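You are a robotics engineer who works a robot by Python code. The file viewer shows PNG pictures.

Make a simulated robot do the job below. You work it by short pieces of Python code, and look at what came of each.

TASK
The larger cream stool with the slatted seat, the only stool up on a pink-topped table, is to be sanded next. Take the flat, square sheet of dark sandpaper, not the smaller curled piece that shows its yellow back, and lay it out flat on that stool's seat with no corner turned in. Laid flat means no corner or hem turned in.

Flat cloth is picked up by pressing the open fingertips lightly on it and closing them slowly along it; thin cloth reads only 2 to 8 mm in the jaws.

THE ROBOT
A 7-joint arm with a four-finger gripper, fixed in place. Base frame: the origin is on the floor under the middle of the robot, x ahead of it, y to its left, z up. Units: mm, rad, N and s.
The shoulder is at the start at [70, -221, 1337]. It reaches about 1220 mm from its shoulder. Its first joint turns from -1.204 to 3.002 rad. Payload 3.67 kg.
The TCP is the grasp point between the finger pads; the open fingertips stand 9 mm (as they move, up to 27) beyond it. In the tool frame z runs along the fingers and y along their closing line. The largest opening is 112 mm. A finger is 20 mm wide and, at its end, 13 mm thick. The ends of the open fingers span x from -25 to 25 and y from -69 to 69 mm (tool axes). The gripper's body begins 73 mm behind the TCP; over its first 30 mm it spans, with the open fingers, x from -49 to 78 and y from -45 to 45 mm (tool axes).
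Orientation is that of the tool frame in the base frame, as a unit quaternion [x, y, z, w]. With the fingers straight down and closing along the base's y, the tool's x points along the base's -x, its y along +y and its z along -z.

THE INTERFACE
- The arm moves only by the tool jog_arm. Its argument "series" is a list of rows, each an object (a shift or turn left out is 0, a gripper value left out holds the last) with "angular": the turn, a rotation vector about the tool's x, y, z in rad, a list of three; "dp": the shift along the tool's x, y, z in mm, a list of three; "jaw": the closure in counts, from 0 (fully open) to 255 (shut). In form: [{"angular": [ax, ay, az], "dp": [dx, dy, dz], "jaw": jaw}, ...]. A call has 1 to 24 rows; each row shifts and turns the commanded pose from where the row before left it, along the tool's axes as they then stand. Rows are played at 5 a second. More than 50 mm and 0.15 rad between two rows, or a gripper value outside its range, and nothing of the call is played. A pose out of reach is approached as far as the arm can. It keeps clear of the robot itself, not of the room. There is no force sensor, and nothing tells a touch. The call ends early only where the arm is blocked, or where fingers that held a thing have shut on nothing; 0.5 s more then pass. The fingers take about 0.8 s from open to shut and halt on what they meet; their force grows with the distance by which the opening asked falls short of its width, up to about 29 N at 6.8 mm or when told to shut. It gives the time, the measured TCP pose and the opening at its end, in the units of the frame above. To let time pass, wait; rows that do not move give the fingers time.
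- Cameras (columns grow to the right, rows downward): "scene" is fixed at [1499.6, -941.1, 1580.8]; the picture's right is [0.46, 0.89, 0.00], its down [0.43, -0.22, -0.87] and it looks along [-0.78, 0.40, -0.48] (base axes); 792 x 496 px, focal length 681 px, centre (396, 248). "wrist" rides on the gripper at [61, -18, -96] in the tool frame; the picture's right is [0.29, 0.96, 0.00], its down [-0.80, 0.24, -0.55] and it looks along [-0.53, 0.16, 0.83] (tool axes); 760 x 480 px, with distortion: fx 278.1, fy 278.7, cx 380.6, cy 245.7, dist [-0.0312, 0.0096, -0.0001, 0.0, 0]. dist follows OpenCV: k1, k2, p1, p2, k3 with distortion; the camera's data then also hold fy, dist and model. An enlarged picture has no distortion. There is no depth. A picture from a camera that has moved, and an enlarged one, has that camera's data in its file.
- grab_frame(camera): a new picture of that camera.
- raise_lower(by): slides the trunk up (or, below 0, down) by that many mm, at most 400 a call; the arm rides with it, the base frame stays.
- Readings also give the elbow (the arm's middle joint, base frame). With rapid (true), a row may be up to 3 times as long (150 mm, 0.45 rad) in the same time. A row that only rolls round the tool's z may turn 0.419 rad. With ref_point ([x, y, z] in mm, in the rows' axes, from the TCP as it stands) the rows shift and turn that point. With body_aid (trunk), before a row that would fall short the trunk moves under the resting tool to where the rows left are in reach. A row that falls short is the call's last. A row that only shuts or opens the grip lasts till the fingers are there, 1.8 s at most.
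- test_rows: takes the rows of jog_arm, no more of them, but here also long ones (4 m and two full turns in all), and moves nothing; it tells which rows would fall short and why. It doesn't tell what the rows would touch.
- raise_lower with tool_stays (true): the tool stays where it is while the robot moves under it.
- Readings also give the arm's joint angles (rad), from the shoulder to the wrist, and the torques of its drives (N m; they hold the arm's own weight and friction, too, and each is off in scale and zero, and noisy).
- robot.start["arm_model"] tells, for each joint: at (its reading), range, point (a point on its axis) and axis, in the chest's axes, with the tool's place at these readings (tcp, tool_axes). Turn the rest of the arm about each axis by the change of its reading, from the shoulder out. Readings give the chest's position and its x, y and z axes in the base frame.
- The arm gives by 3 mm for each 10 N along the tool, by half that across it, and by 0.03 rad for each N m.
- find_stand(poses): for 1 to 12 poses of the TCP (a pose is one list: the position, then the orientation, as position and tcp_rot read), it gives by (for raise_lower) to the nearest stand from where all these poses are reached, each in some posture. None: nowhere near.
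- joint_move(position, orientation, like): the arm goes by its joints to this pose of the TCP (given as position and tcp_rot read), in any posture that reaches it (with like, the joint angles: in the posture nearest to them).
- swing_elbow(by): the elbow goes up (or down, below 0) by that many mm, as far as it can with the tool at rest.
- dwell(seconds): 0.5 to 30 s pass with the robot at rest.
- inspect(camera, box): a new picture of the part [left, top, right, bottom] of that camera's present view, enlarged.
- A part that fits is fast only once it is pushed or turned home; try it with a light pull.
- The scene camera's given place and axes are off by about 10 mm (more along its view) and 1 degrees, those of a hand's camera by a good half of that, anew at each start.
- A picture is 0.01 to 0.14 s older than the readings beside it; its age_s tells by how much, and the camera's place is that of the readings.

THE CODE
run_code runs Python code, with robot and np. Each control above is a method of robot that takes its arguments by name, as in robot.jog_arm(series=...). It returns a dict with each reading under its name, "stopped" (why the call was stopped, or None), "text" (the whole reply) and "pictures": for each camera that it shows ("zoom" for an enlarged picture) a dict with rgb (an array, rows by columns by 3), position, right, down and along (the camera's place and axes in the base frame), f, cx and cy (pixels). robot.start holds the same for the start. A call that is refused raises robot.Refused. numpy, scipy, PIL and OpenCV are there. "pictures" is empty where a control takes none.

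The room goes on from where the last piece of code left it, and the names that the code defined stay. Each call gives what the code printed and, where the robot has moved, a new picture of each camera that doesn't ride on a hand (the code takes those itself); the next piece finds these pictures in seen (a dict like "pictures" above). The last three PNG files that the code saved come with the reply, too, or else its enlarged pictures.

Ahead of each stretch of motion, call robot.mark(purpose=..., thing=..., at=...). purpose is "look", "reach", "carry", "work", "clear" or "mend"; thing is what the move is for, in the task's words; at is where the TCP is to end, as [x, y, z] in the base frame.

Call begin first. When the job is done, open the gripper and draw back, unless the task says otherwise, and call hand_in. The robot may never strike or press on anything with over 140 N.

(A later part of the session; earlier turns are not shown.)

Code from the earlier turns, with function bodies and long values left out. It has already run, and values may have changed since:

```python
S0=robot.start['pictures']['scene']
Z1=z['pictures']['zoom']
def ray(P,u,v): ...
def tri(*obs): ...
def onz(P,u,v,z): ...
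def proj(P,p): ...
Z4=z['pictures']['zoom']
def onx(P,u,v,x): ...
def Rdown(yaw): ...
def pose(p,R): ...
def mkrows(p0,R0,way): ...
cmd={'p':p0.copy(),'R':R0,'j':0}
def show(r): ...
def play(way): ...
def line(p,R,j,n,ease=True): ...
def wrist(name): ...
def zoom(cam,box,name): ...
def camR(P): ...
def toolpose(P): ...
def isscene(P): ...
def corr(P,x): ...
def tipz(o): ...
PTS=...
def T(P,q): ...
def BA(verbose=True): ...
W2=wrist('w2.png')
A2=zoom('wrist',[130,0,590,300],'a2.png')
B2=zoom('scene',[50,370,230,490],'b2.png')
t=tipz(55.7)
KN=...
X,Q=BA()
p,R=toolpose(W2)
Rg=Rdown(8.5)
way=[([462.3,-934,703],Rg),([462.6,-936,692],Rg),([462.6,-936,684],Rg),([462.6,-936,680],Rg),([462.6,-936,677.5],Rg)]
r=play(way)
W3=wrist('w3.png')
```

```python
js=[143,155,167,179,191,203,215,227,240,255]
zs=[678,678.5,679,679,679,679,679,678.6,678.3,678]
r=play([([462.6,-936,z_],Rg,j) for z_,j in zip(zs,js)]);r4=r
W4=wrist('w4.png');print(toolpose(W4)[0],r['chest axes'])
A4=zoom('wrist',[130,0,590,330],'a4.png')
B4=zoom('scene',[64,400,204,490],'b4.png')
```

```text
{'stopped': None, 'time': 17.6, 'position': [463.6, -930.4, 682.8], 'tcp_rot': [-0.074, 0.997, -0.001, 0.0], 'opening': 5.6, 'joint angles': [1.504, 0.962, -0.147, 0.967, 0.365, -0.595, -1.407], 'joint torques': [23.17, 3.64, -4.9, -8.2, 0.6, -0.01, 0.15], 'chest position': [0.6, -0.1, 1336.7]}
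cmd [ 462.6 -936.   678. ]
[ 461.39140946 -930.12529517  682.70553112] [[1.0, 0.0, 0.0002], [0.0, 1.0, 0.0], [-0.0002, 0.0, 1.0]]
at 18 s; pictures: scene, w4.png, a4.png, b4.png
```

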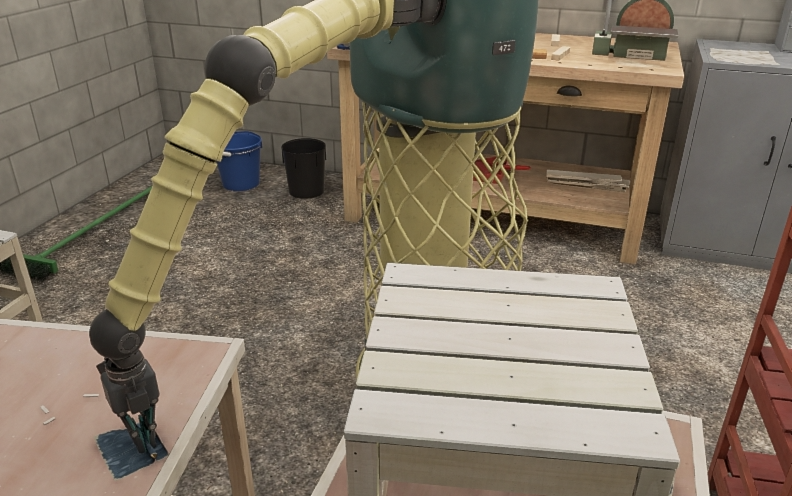

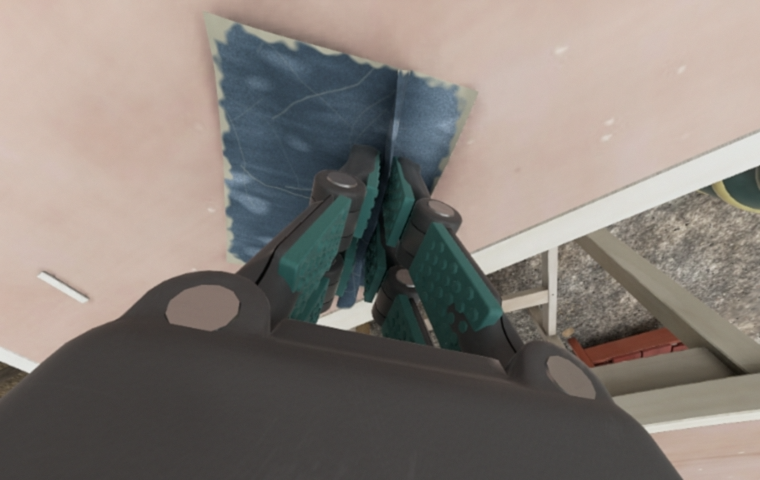

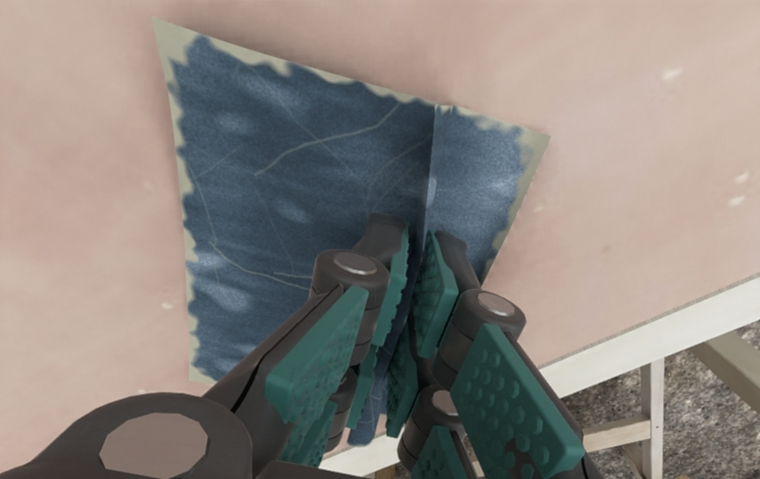

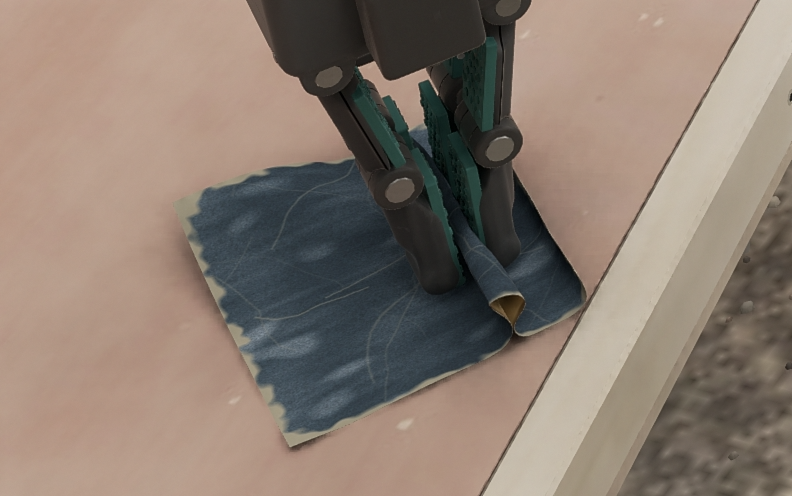

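```python
ss=np.array([onz(corr(Z4,X),u,v,1054) for u,v in [(122,29),(622,59),(747,449),(32,385)]]);SC=ss.mean(0)
e=(ss[1]-ss[0]+ss[2]-ss[3]);e/=np.linalg.norm(e);yawS=np.degrees(np.arctan2(e[1],e[0]))-90
print(ss,SC,e,yawS)
Pe=SC-50*e;Pe[2]=1195
CP=np.array([cmd['p'],cmd['p']+[0,0,320],[620,-830,1250],Pe])
def bez(t): return ((1-t)**3)*CP[0]+3*t*(1-t)**2*CP[1]+3*t*t*(1-t)*CP[2]+t**3*CP[3]
ts=np.linspace(0,1,1000);pts=np.array([bez(t) for t in ts]);sl=np.r_[0,np.cumsum(np.linalg.norm(np.diff(pts,axis=0),axis=1))];print(sl[-1])
def at_s(s):
    t=np.interp(s,sl,ts);k=np.clip((s-100)/(sl[-1]-100),0,1)
    return (bez(t),Rdown(8.5+(yawS-8.5)*k),255)
Pf=SC+24*e;Pf[2]=1080
robot.mark(purpose="carry",thing="flat square sheet of dark sandpaper",at=[float(v) for v in Pf.round()])
r=play([at_s(s) for s in [5,14,28,46,68,92,118,144,166,180]]);r5=r
W5=wrist('w5.png')
c=proj(corr(S0,X),np.array(r['position'])-[0,0,40])
B5=zoom('scene',[c[0]-80,c[1]-50,c[0]+80,c[1]+50],'b5.png')
```

```text
[[ 690.9 -544.6 1054. ]
 [ 883.2 -257.  1054. ]
 [1178.  -456.  1054. ]
 [ 984.7 -741.3 1054. ]] [ 934.2   -499.725 1054.   ] [0.55837062 0.82959162 0.        ] -33.94318993024986
917.7604034603219
{'stopped': None, 'time': 21.1, 'position': [481.4, -924.3, 853.9], 'tcp_rot': [-0.039, 0.999, -0.001, -0.001], 'opening': 1.7, 'joint angles': [2.053, 0.853, -0.572, 1.306, 0.319, -0.593, -1.314], 'joint torques': [27.88, -19.97, -5.81, -11.85, 0.6, 0.02, 0.16], 'chest position': [0.5, -17.8, 1338.2]}
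cmd [ 480.4 -923.3  856.2]
at 21 s; pictures: scene, w5.png, b5.png
```

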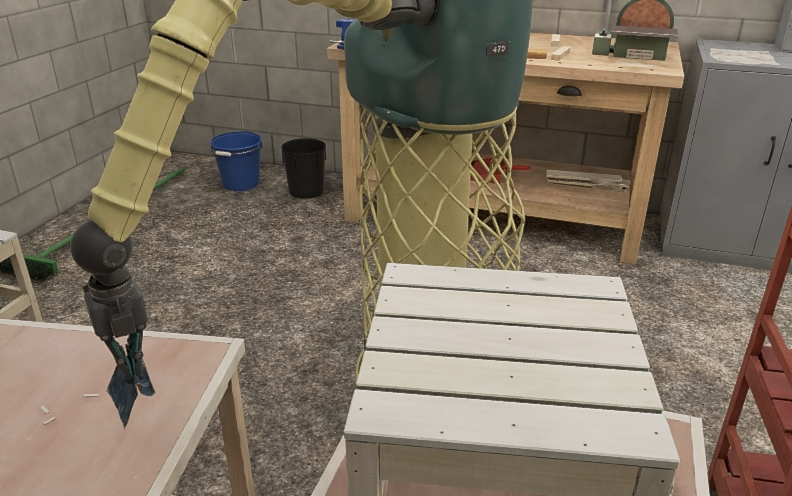

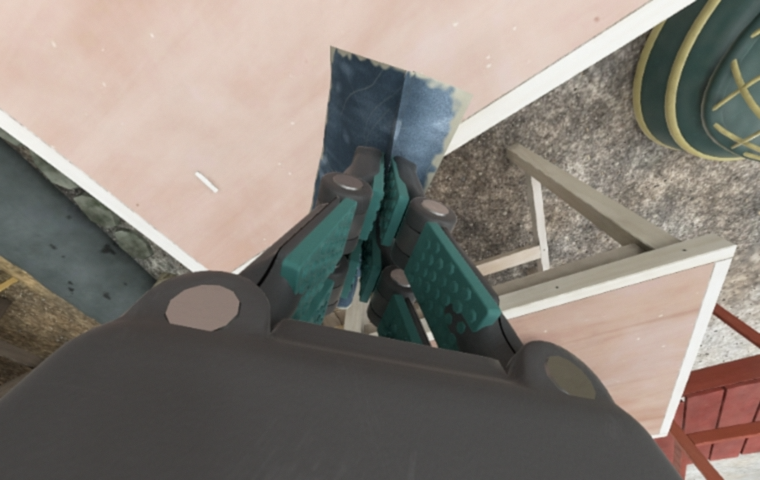

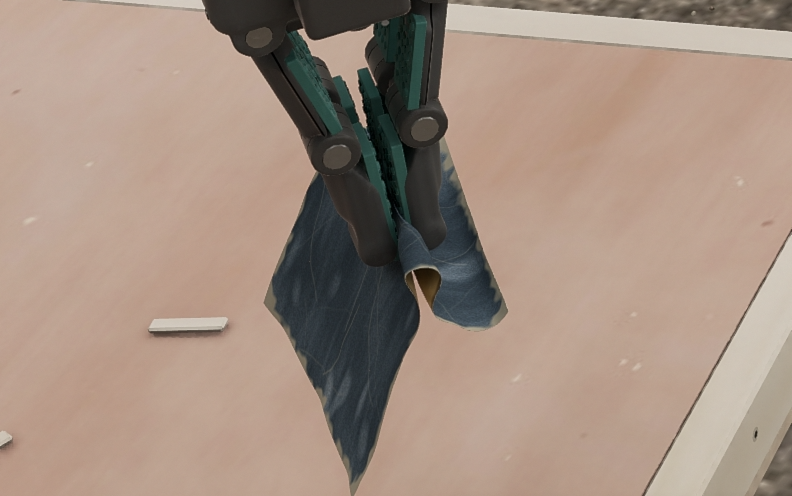

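```python
v=np.array([.3,.6,.85]+[1]*15+[.85,.6,.3]);S=180+(sl[-1]-180)*np.cumsum(v)/v.sum()
way=[at_s(s) for s in S]
tt=robot.test_rows(series=mkrows(cmd['p'],cmd['R'],way))['text'];print(tt)
print([(int((w_[0]-SC)@e),int(w_[0][2])) for w_ in way])
if 'every row' in tt:
    r=play(way);r6=r
    W6=wrist('w6.png')
    c=proj(corr(S0,X),np.array(r['position'])-[0,0,70])
    B6=zoom('scene',[c[0]-160,c[1]-100,c[0]+160,c[1]+100],'b6.png')
    A6=zoom('wrist',[130,0,650,330],'a6.png')
```

```text
every row is in reach
[(-601, 867), (-595, 890), (-584, 922), (-568, 958), (-550, 993), (-529, 1026), (-505, 1057), (-478, 1086), (-448, 1111), (-417, 1134), (-383, 1153), (-347, 1169), (-311, 1181), (-273, 1191), (-234, 1197), (-196, 1201), (-157, 1202), (-118, 1201), (-85, 1199), (-61, 1196), (-49, 1195)]
{'stopped': None, 'time': 26.4, 'position': [906.3, -540.6, 1195.7], 'tcp_rot': [0.291, 0.957, 0.001, -0.001], 'opening': 1.7, 'joint angles': [2.077, 0.047, -0.7, 1.066, 0.627, -1.201, -0.091], 'joint torques': [49.99, -5.26, -11.43, -14.75, 0.54, -0.04, 0.25], 'chest position': [0.7, -0.7, 1338.4]}
cmd [ 906.3 -541.2 1195. ]
at 27 s; pictures: scene, w6.png, b6.png, a6.png
```

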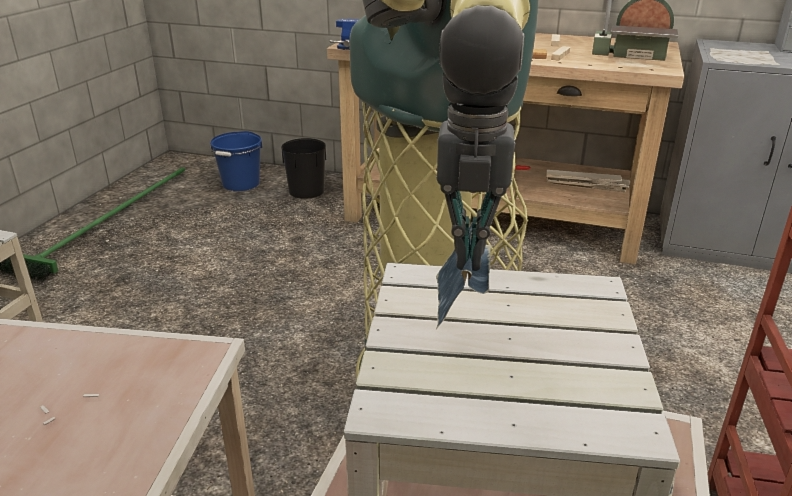

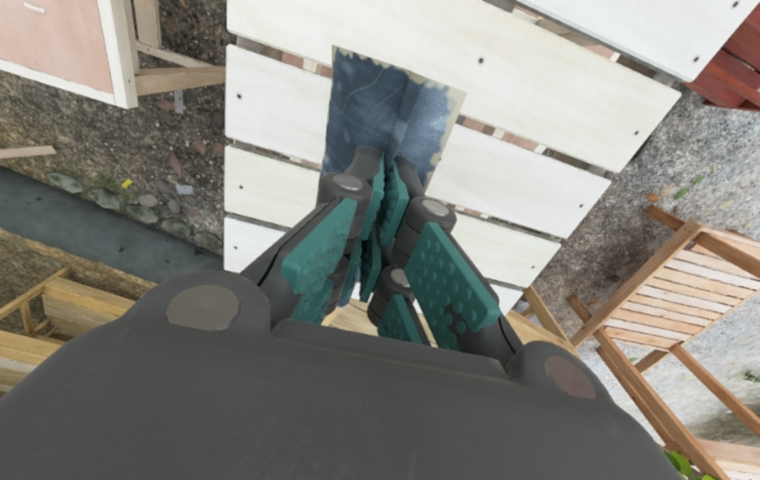

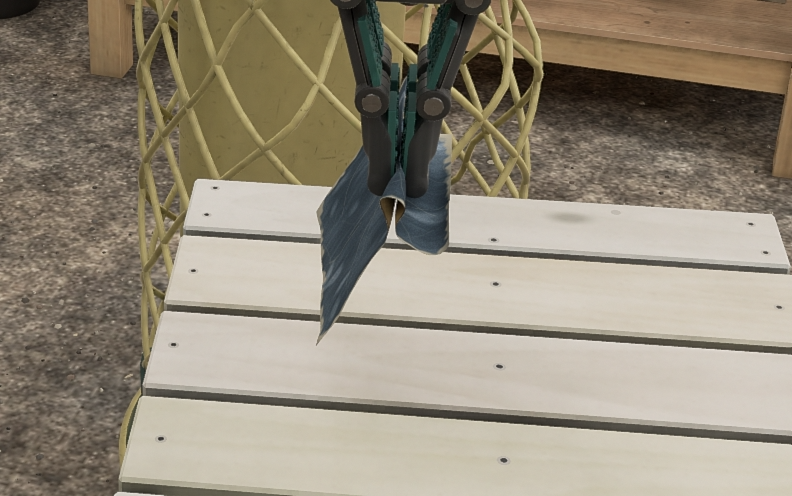

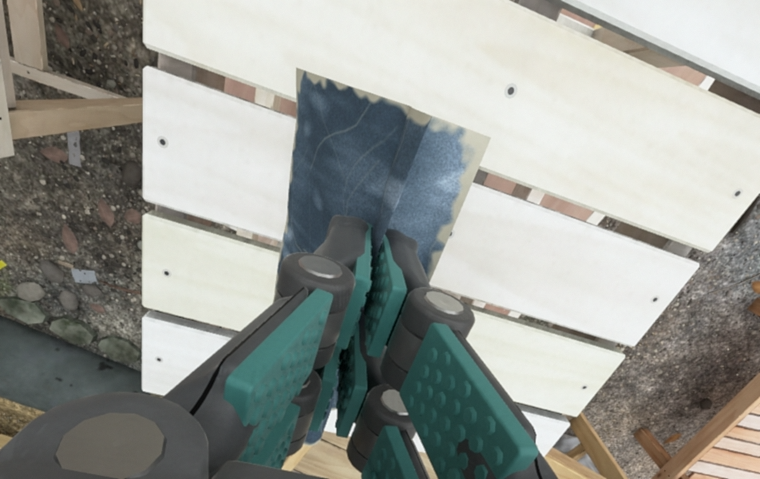

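```python
PTS['n6']+=[(A6,511,90)]
for n,a,b in [('m1',(626,138),(737,193)),('m2',(103,171),(162,141)),('m3',(648,208),(655,299)),('m4',(92,252),(166,273)),('m5',(674,298),(584,387)),('m6',(66,339),(159,359))]:
    PTS[n]=[(Z4,*a),(A6,*b)]
X,Q=BA(False)
for n in Q:
    if n[0] in 'nm' or n in('s4','s5','dot'): print(n,Q[n].round(1))
p,R=toolpose(W6);print(p)
for n in ['m2','m3','n6']: print(n,R.inv().apply(Q[n]-p).round(1))
for a,b in [((317,212),(297,68)),((451,137),(490,139))]:
    q,er=tri((corr(B6,X),*a),(corr(A6,X),*b));print(R.inv().apply(q-p).round(1),er)
for uv in [(317,346),(440,254),(449,247),(397,236)]:
    o,d=ray(corr(B6,X),*uv);o=R.inv().apply(o-p);d=R.inv().apply(d);print(uv,(o+d*(-59-o[0])/d[0]).round(1))
```

```text
cost 14.373603802382657 scene [-1.1 -0.6  9.6] [-0.0012 -0.0006 -0.0017] wrist [ 2.2  7.1 -2.8] [-0.0028  0.0161 -0.0101]
s4 [ 459.8 -947.8  656.4]
s5 [ 477.3 -950.4  656.2]
dot [ 417.1 -873.8  655.1]
n0 [ 704.1 -537.2 1053.5]
n1 [ 729.5 -555.8 1053.5]
n2 [ 753.4 -461.7 1053.4]
n3 [ 828.7 -420.2 1053.2]
n4 [ 882.9 -275.8 1052.9]
n5 [ 779.7 -589.4 1053.8]
n6 [ 866.8 -446.  1053.6]
m1 [ 955.1 -321.4 1053.2]
m2 [ 837.6 -630.3 1053.7]
m3 [1015.  -360.3 1052.9]
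m4 [ 904.6 -669.2 1053.9]
m5 [1081.1 -405.8 1052.9]
m6 [ 962.3 -711.1 1053.6]
[ 902.95652226 -539.81707034 1195.5113978 ]
m2 [   3.3 -111.7  141.8]
m3 [  6.  211.4 142.8]
n6 [ 81.5  57.7 142.4]
[ 57.1 -41.1  88.1] [0.2, 0.2]
[58.  26.9 38.3] [0.2, 0.2]
(317, 346) [-59.  -33.1  90.7]
(440, 254) [-59.   21.2  34.7]
(449, 247) [-59.   25.   30.6]
(397, 236) [-59.    1.3  26.5]
at 27 s; pictures: none, as the robot has not moved
```

```python
Rs=Rdown(yawS)
def SP(s,z): 
    q=SC+s*e;q[2]=z;return q
way=[(SP(s,z_),Rs,255) for s,z_ in [(-46,1185),(-39,1168),(-32,1153),(-25,1143),(-17,1135),(-9,1128),(-1,1121),(7,1113),(14,1106),(20,1099),(23.5,1092),(24,1086),(24,1082),(24,1080)]]
r=play(way);r7=r
W7=wrist('w7.png');print(toolpose(W7)[0])
c=proj(corr(S0,X),SC+[0,0,15])
B7=zoom('scene',[c[0]-120,c[1]-75,c[0]+120,c[1]+75],'b7.png')
```

```text
{'stopped': None, 'time': 29.5, 'position': [947.4, -478.0, 1084.2], 'tcp_rot': [0.291, 0.957, 0.0, 0.0], 'opening': 1.7, 'joint angles': [1.925, 0.012, -0.639, 0.986, 0.668, -1.119, -0.005], 'joint torques': [49.65, -2.26, -10.79, -11.79, 0.65, 0.33, 0.22], 'chest position': [-0.6, 0.6, 1337.4]}
cmd [ 947.6 -479.8 1080. ]
[ 946.66912217 -477.80628428 1083.7277842 ]
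at 30 s; pictures: scene, w7.png, b7.png
```

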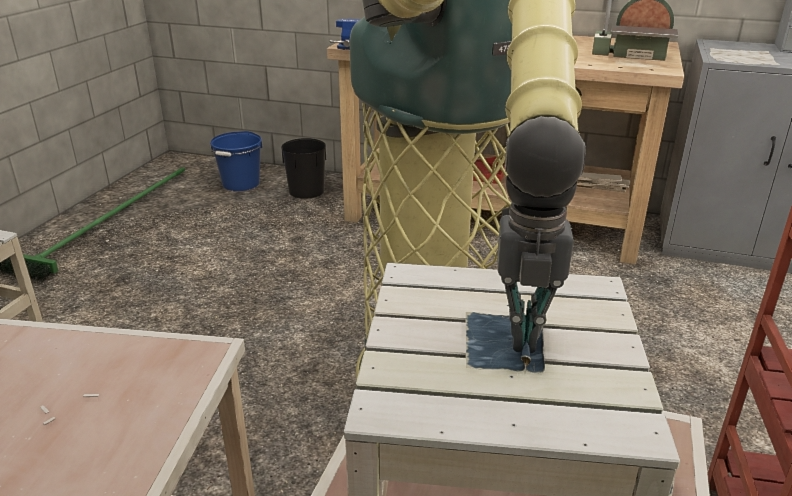

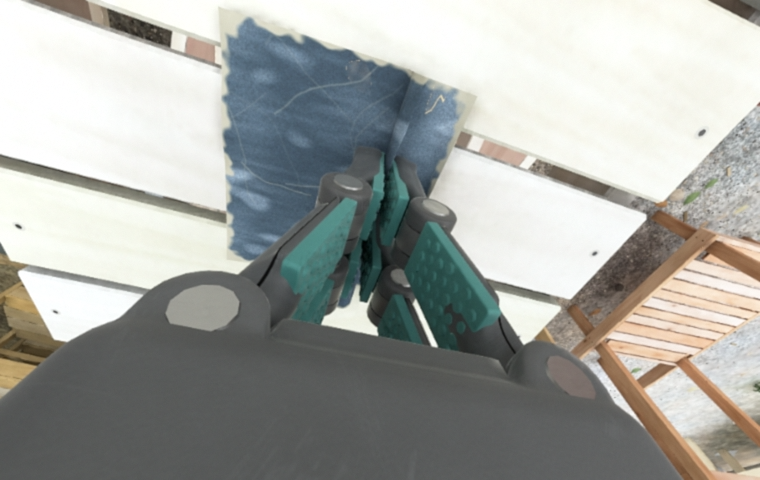

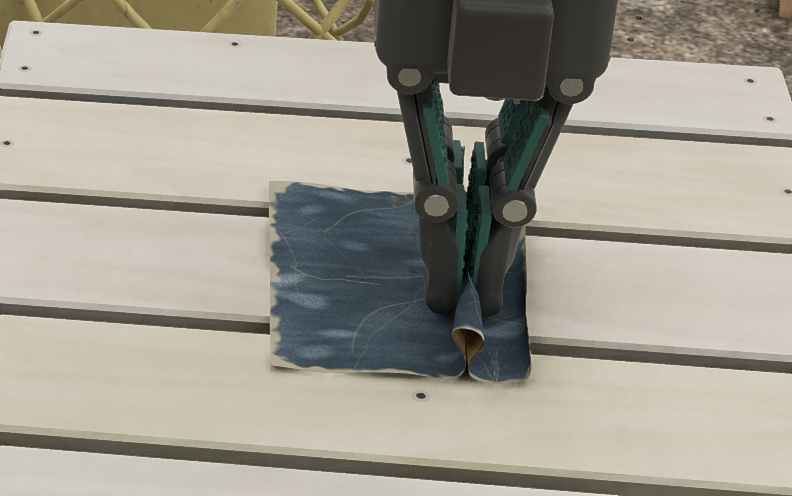

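```python
robot.mark(purpose="work",thing="flat square sheet of dark sandpaper",at=[float(v) for v in SP(24,1080).round()])
r=play([(SP(24,z_),Rs,j) for z_,j in [(1079.5,226),(1079.5,202),(1079.5,178),(1079.5,154),(1079.5,131)]]);r8=r
W8=wrist('w8.png');print(toolpose(W8)[0])
B8=zoom('scene',[c[0]-120,c[1]-75,c[0]+120,c[1]+75],'b8.png')
```

```text
{'stopped': None, 'time': 36.3, 'position': [947.4, -479.8, 1082.2], 'tcp_rot': [0.291, 0.957, 0.0, 0.0], 'opening': 53.9, 'joint angles': [1.927, 0.012, -0.637, 0.991, 0.668, -1.114, -0.005], 'joint torques': [49.1, -1.68, -10.29, -12.04, 0.48, -0.13, 0.16], 'chest position': [-0.3, 0.4, 1337.3]}
cmd [ 947.6 -479.8 1079.5]
[ 945.42491515 -478.73902012 1081.6670171 ]
at 37 s; pictures: scene, w8.png, b8.png
```

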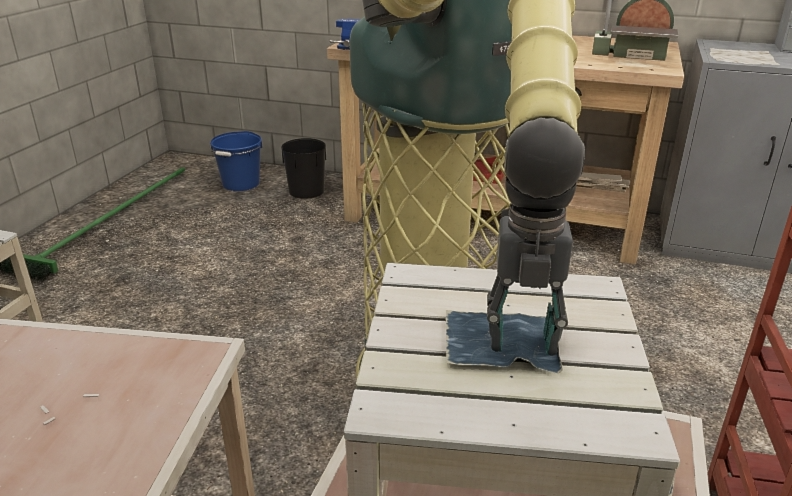

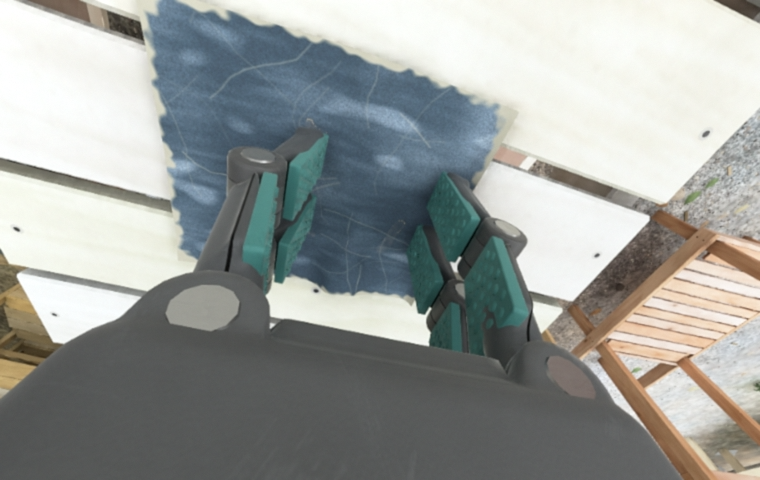

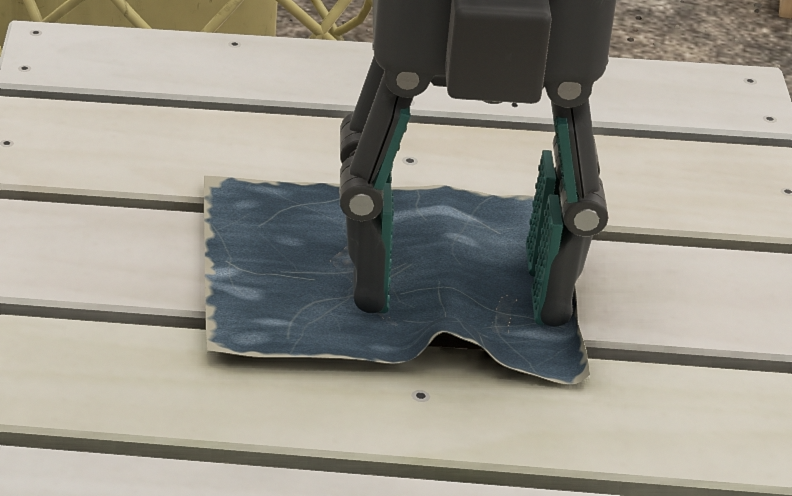

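```python
r=play([(SP(24,1078.7),Rs,108)]);r9=r
W9=wrist('w9.png');print(toolpose(W9)[0])
B9=zoom('scene',[c[0]-120,c[1]-75,c[0]+120,c[1]+75],'b9.png')
```

```text
{'stopped': None, 'time': 37.3, 'position': [947.3, -478.7, 1081.6], 'tcp_rot': [0.291, 0.957, -0.001, 0.0], 'opening': 63.8, 'joint angles': [1.925, 0.01, -0.637, 0.993, 0.667, -1.11, -0.007], 'joint torques': [50.94, -2.12, -10.85, -12.2, 0.6, -0.16, 0.1], 'chest position': [-0.2, 0.3, 1337.3]}
cmd [ 947.6 -479.8 1078.7]
[ 945.45262889 -478.88989701 1081.11411628]
at 37 s; pictures: scene, w9.png, b9.png
```

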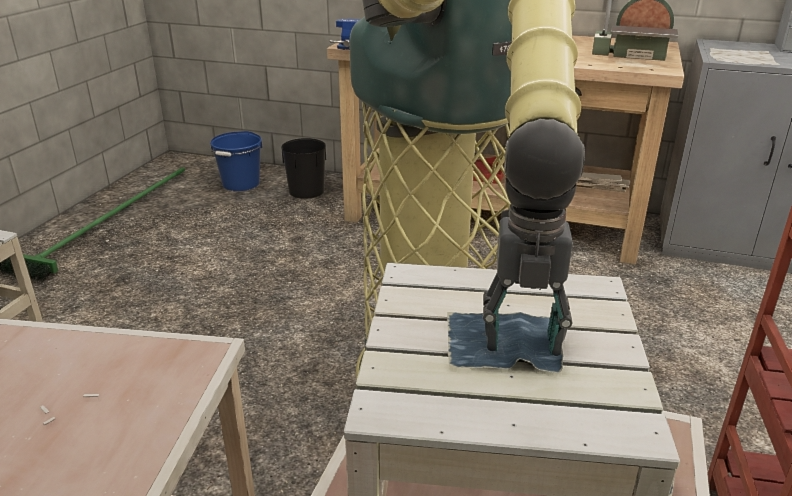

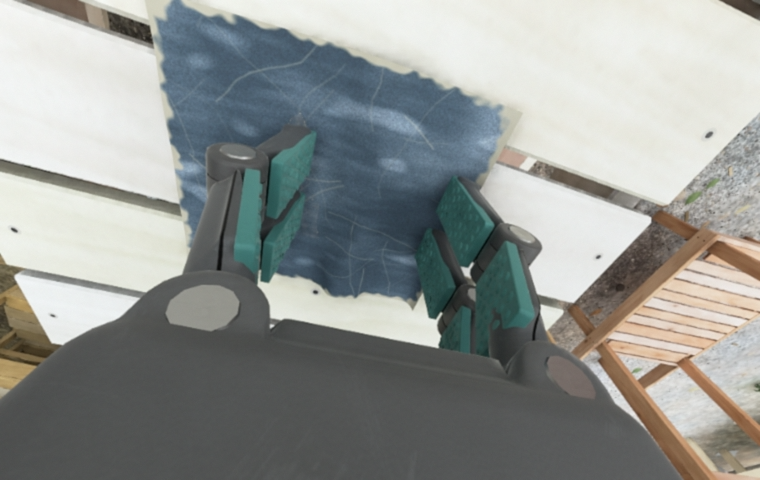

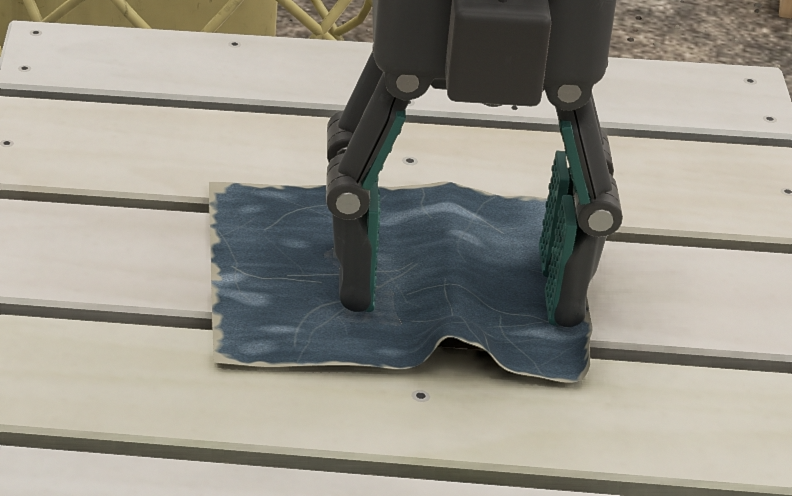

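```python
B9b=zoom('scene',[440,295,580,385],'b9b.png')
A9=zoom('wrist',[130,0,590,330],'a9.png')
p,R=toolpose(W9)
for n,a,b in [('FL',(209,182),None),('FR',None,(521,112)),('NL',(215,364),None),('NR',(587,377),(414,309))]:
    if a: print(n,'scene',R.inv().apply(onz(corr(B9,X),*a,1056)-p).round(1))
    if b: print(n,'wrist',R.inv().apply(onz(corr(W9,X),*b,1056)-p).round(1))
for n,a,b in [('s1',(265,232),(216,102)),('s6',(501,231),(433,150)),('s4',(417,264),(343,185)),('nail',(421,396),(316,292)),('NR',(587,377),(414,309))]:
    q,er=tri((corr(B9,X),*a),(corr(W9,X),*b));print(n,q,R.inv().apply(q-p).round(1),er)
```

```text
FL scene [ 53.8 -98.   25. ]
FR wrist [58.9 48.4 25.2]
NL scene [-62.3 -89.8  25. ]
NR scene [-53.7  43.5  25.2]
NR wrist [-64.4  48.2  25.2]
s1 [ 884.3 -527.7 1054.7] [ 23.7 -74.6  26.3] [0.3, 0.3]
s6 [ 928.4 -445.2 1056.5] [32.9 18.5 24.6] [0.4, 0.4]
s4 [ 932.5 -489.  1057.7] [  5.1 -15.6  23.4] [0.1, 0.1]
nail [ 994.7 -530.8 1054.6] [-69.8 -15.8  26.5] [0.2, 0.2]
NR [1019.1 -475.3 1061.1] [-59.2  43.9  20.1] [1.6, 1.6]
at 37 s; pictures: b9b.png, a9.png
```

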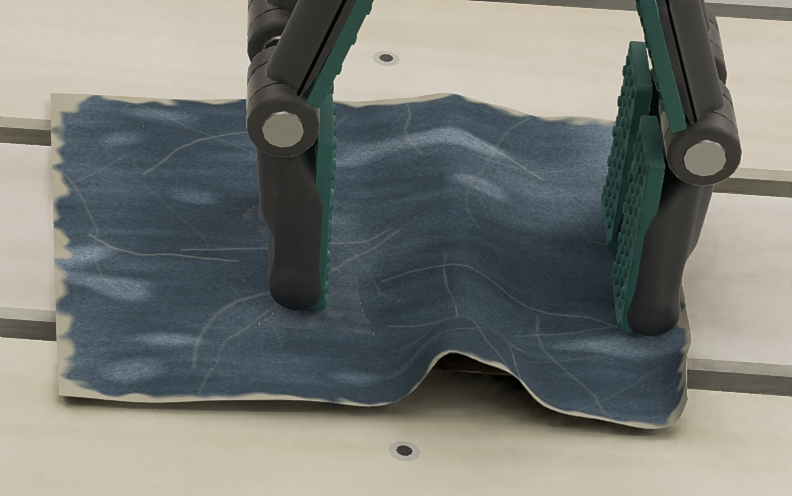

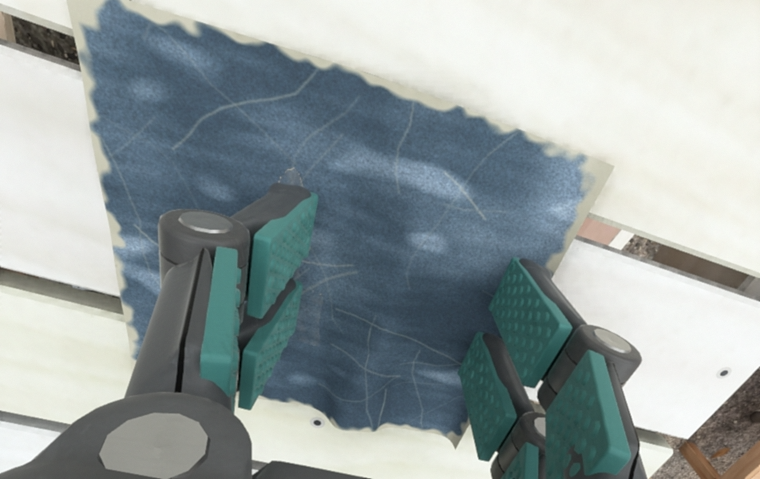

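```python
robot.mark(purpose="clear",thing="flat square sheet of dark sandpaper",at=[float(v) for v in SP(24,1108).round()])
r=play([(SP(24,z_),Rs,108) for z_ in [1083,1090,1100,1108]]);r10=r
W10=wrist('w10.png');print(toolpose(W10)[0])
B10=zoom('scene',[440,295,580,385],'b10.png')
```

```text
{'stopped': None, 'time': 38.6, 'position': [946.6, -480.6, 1108.0], 'tcp_rot': [0.291, 0.957, 0.001, -0.001], 'opening': 63.8, 'joint angles': [1.957, 0.01, -0.641, 0.993, 0.653, -1.14, 0.0], 'joint torques': [52.99, -2.0, -11.46, -14.3, 0.58, -0.04, 0.17], 'chest position': [0.5, -1.1, 1336.5]}
cmd [ 947.6 -479.8 1108. ]
[ 946.66808566 -480.05544594 1107.5735742 ]
at 39 s; pictures: scene, w10.png, b10.png
```

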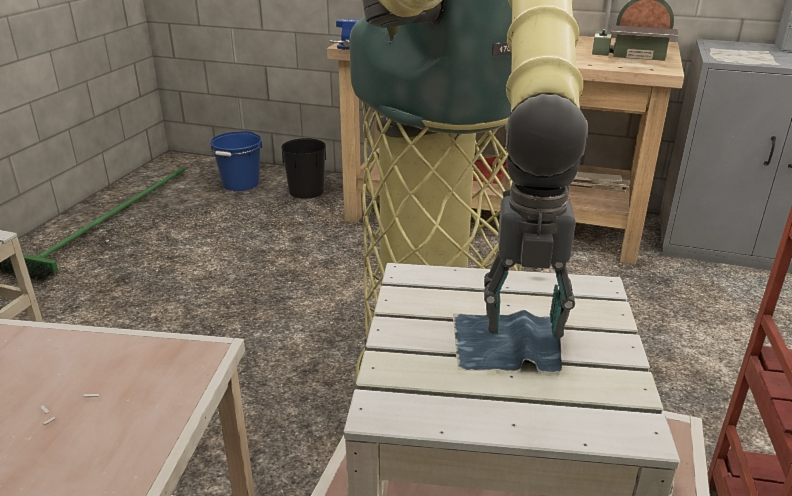

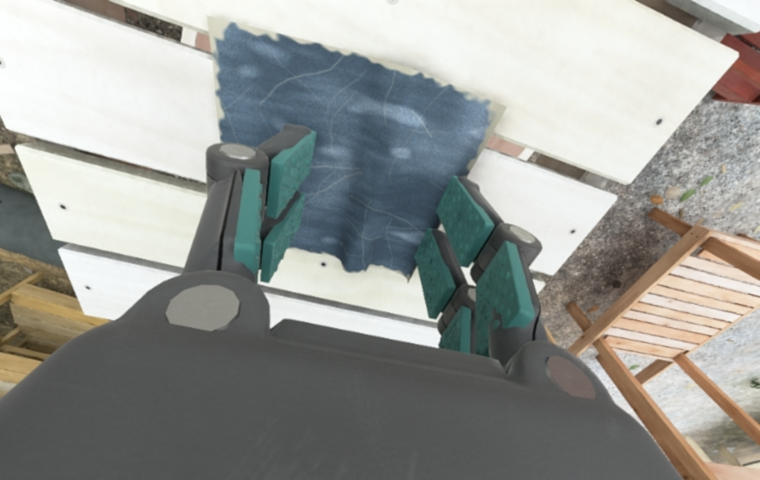

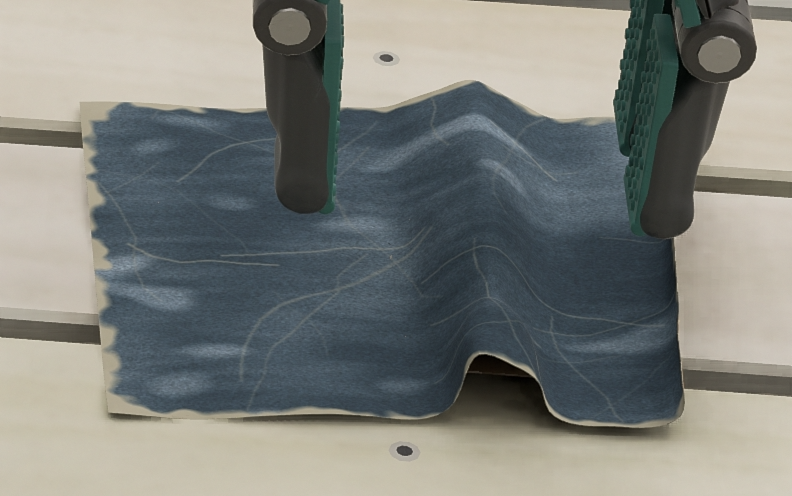

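```python
p,R=toolpose(W10)
def tl(P,uv,z=1055): return R.inv().apply(onz(corr(P,X),*uv,z)-p).round(1)
def tx(P,uv,x):
    o,d=ray(corr(P,X),*uv);o=R.inv().apply(o-p);d=R.inv().apply(d);return (o+d*(x-o[0])/d[0]).round(1)
for n,uv in [('FL',(80,102)),('NL',(108,413)),('NR',(672,426)),('near base L',(445,414)),('near base R',(556,419)),('far base L',(385,108)),('far base R',(540,116)),('mid base L',(405,250)),('mid base R',(555,305)),('midR',(678,280)),('gap a',(740,363)),('gap b',(740,391))]: print(n,tl(B10,uv))
print('near top',tx(B10,(478,353),-62),tx(B10,(530,372),-62),'far top',tx(B10,(472,80),54))
A10=zoom('wrist',[180,0,560,300],'a10.png')
B10b=zoom('scene',[440,295,580,385],'b10b.png')
```

```text
FL [ 54.1 -90.6  52.5]
NL [-63.5 -79.1  52.5]
NR [-53.3  41.8  52.6]
near base L [-55.1  -6.6  52.5]
near base R [-54.   17.1  52.6]
far base L [ 60.5 -16.7  52.6]
far base R [61.5 20.5 52.6]
mid base L [  3.2 -13.6  52.6]
mid base R [-13.4  19.4  52.6]
midR [-0.7 47.8 52.6]
gap a [-29.6  58.6  52.6]
gap b [-39.5  57.6  52.6]
near top [-62.   -2.   30.1] [-62.    9.3  34.1] far top [54.   2.6 38.5]
at 39 s; pictures: a10.png, b10b.png
```

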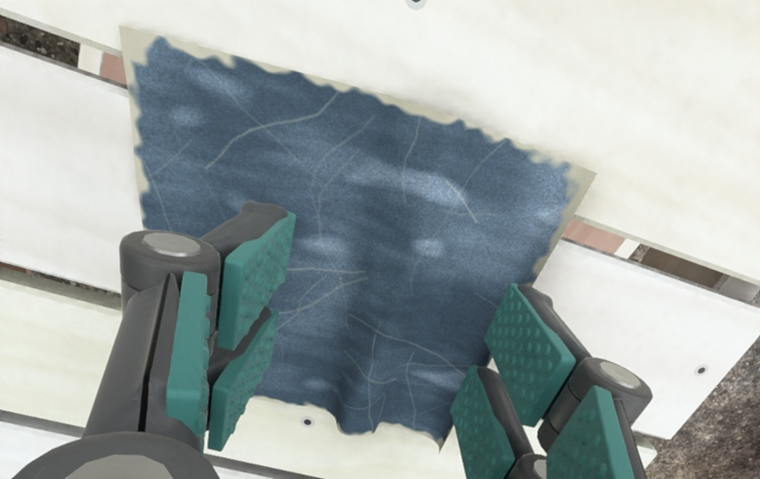

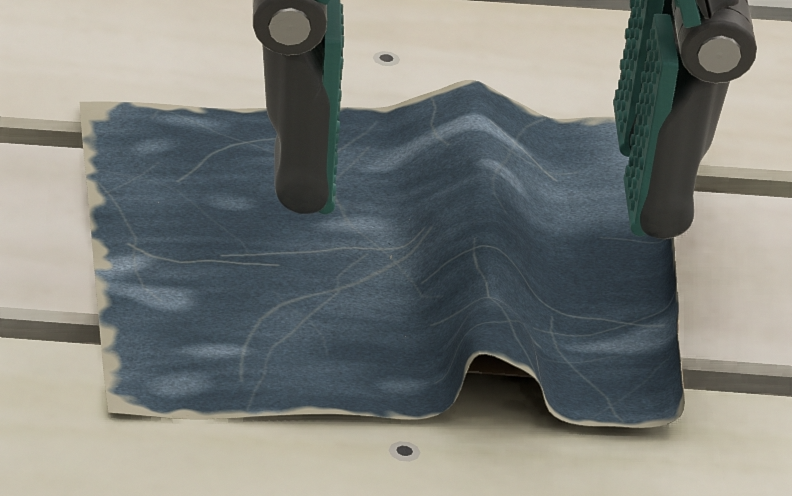

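```python
base=SP(24,0)
def TP(x,y,z):
    q=base+Rs.apply([x,y,0]);q[2]=z;return q
robot.mark(purpose="work",thing="flat square sheet of dark sandpaper",at=[float(v) for v in TP(-33,2.5,1077).round()])
way=[(TP(-13,1,1107),Rs,135),(TP(-27,2,1102),Rs,160),(TP(-33,2.5,1094),Rs,170),(TP(-33,2.5,1086),Rs,170),(TP(-33,2.5,1081),Rs,170),(TP(-33,2.5,1077.5),Rs,170)]
r=play(way)
B11=zoom('scene',[440,295,580,385],'b11.png')
r=play([(TP(-33,2.5,z_),Rs,j) for z_,j in [(1077,150),(1076.3,132),(1075.5,115)]])
W12=wrist('w12.png');print(toolpose(W12)[0])
B12=zoom('scene',[430,295,580,390],'b12.png')
```

```text
{'stopped': None, 'time': 40.1, 'position': [975.4, -496.5, 1083.3], 'tcp_rot': [0.291, 0.957, -0.001, 0.001], 'opening': 37.4, 'joint angles': [1.861, 0.07, -0.634, 0.813, 0.637, -1.187, 0.049], 'joint torques': [47.13, -2.14, -8.11, -10.9, 0.66, -0.18, 0.19], 'chest position': [-1.6, -0.4, 1336.1]}
cmd [ 976.4 -496.2 1077.5]
{'stopped': None, 'time': 41.1, 'position': [977.3, -494.6, 1081.6], 'tcp_rot': [0.294, 0.956, -0.001, 0.002], 'opening': 61.7, 'joint angles': [1.859, 0.07, -0.634, 0.813, 0.637, -1.183, 0.056], 'joint torques': [47.22, -1.34, -8.6, -10.93, 0.58, 0.29, 0.24], 'chest position': [-1.5, -0.5, 1335.9]}
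cmd [ 976.4 -496.2 1075.5]
[ 973.7368425  -495.9210845  1080.37359408]
at 41 s; pictures: scene, b11.png, w12.png, b12.png
```

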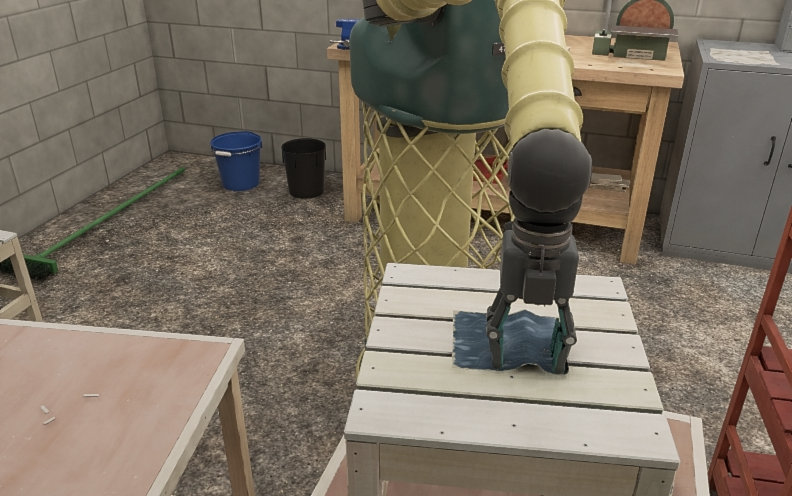

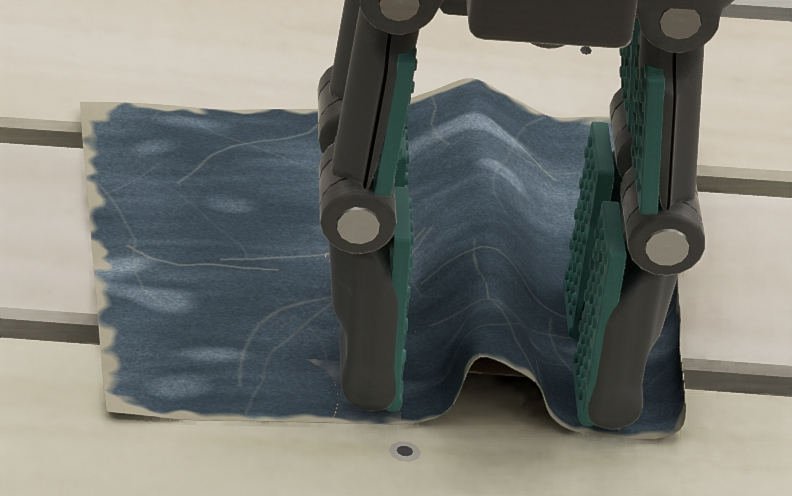

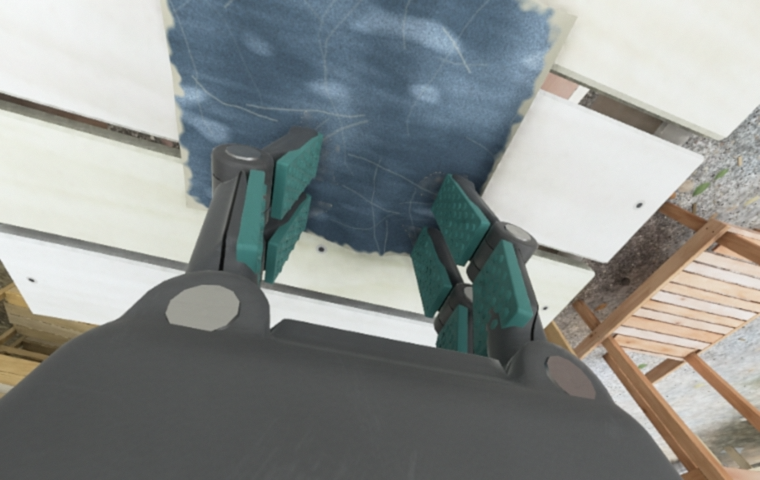

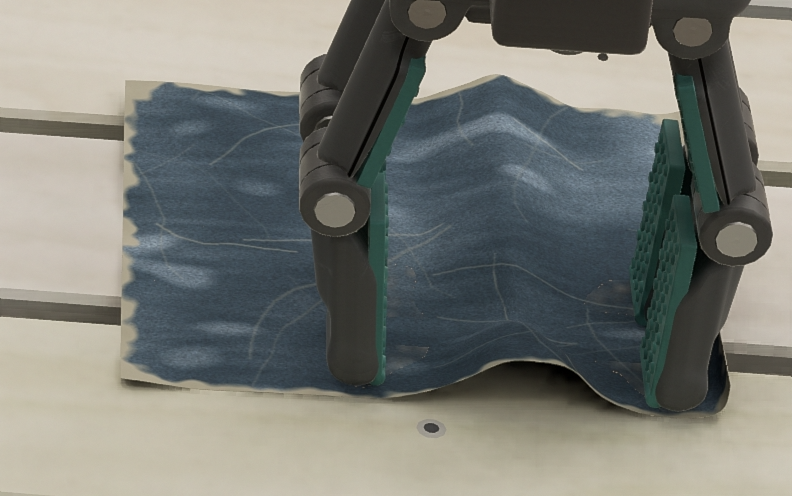

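```python
B13a=zoom('scene',[430,295,580,390],'b13a.png')
r=robot.dwell(seconds=3);show(r)
B13=zoom('scene',[430,295,580,390],'b13.png')
```

```text
{'stopped': None, 'time': 44.1, 'position': [976.8, -494.8, 1081.6], 'tcp_rot': [0.294, 0.956, -0.001, 0.001], 'opening': 61.7, 'joint angles': [1.857, 0.07, -0.634, 0.813, 0.637, -1.185, 0.058], 'joint torques': [48.28, -2.05, -8.44, -11.38, 0.68, 0.55, 0.11], 'chest position': [-1.7, -0.5, 1335.9]}
at 44 s; pictures: scene, b13a.png, b13.png
```

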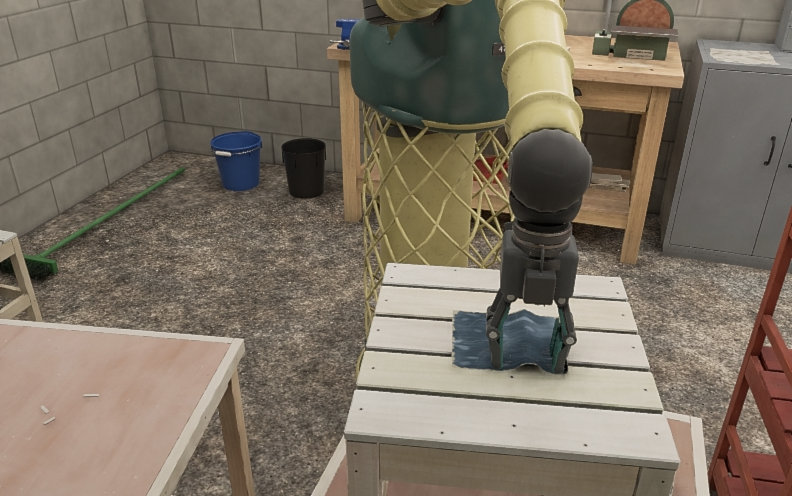

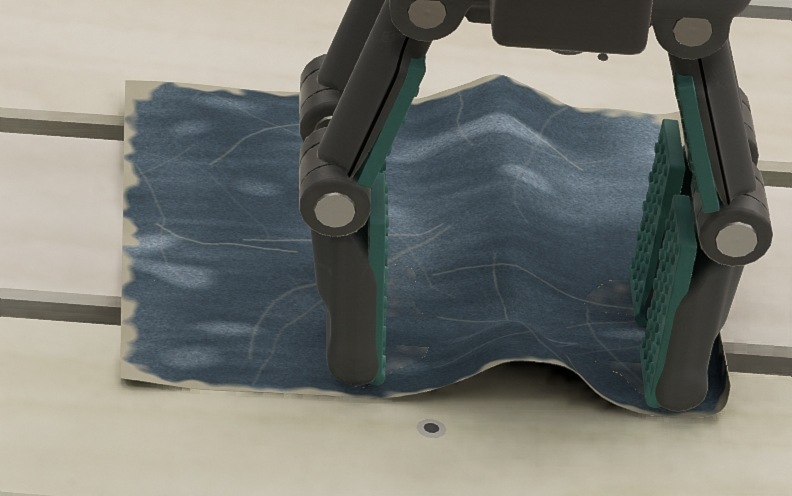

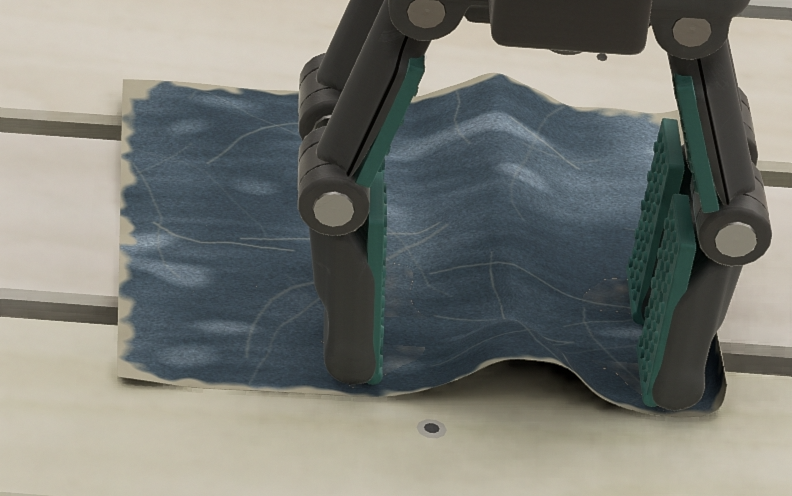

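```python
r=play([(TP(-33,2.5,z_),Rs,j) for z_,j in [(1075,103),(1074.3,90)]])
W14=wrist('w14.png');print(toolpose(W14)[0])
B14=zoom('scene',[430,295,580,390],'b14.png')
```

```text
{'stopped': None, 'time': 45.1, 'position': [976.5, -494.4, 1079.1], 'tcp_rot': [0.294, 0.956, -0.002, 0.002], 'opening': 72.7, 'joint angles': [1.855, 0.063, -0.649, 0.82, 0.654, -1.182, 0.049], 'joint torques': [49.19, -1.83, -9.58, -12.06, 0.46, 0.08, 0.27], 'chest position': [-1.2, -0.5, 1335.7]}
cmd [ 976.4 -496.2 1074.3]
[ 973.3194914  -496.00834408 1078.59453386]
at 45 s; pictures: scene, w14.png, b14.png
```

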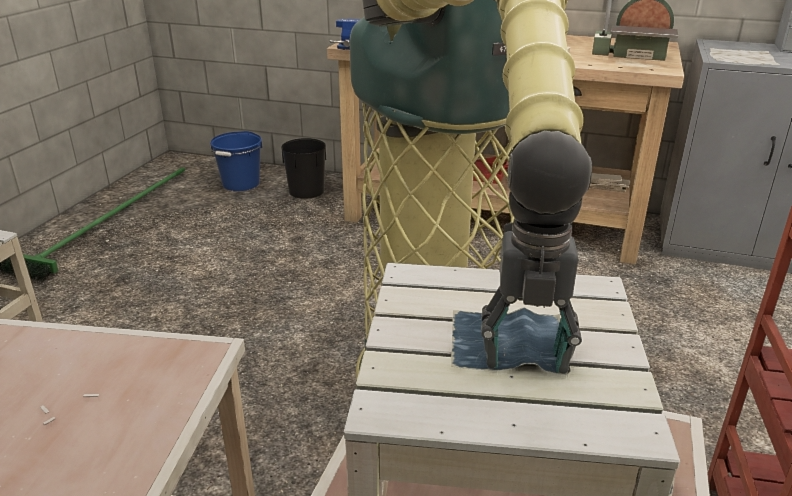

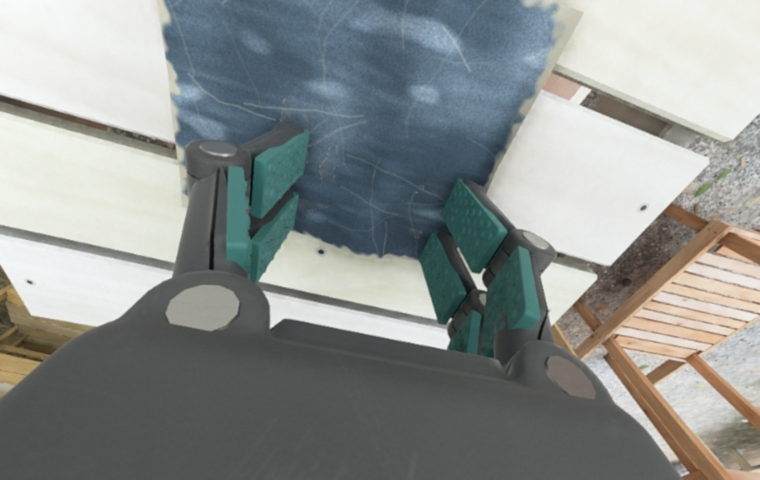

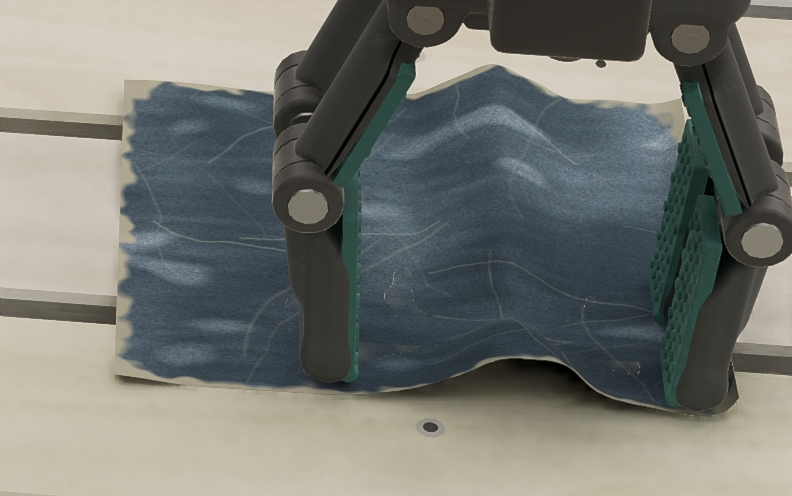

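```python
robot.mark(purpose="clear",thing="flat square sheet of dark sandpaper",at=[float(v) for v in TP(-33,2.5,1112).round()])
r=play([(TP(-33,2.5,z_),Rs,90) for z_ in [1079,1085,1094,1104,1112]])
W15=wrist('w15.png');print(toolpose(W15)[0])
B15=zoom('scene',[430,295,580,390],'b15.png')
```

```text
{'stopped': None, 'time': 46.6, 'position': [976.2, -496.3, 1111.4], 'tcp_rot': [0.294, 0.956, -0.001, 0.001], 'opening': 72.7, 'joint angles': [1.895, 0.059, -0.651, 0.829, 0.637, -1.211, 0.052], 'joint torques': [54.23, -3.01, -10.49, -14.07, 0.52, 0.05, 0.15], 'chest position': [0.8, -0.0, 1336.6]}
cmd [ 976.4 -496.2 1112. ]
[ 974.32495387 -495.33564099 1113.74635333]
at 47 s; pictures: scene, w15.png, b15.png
```

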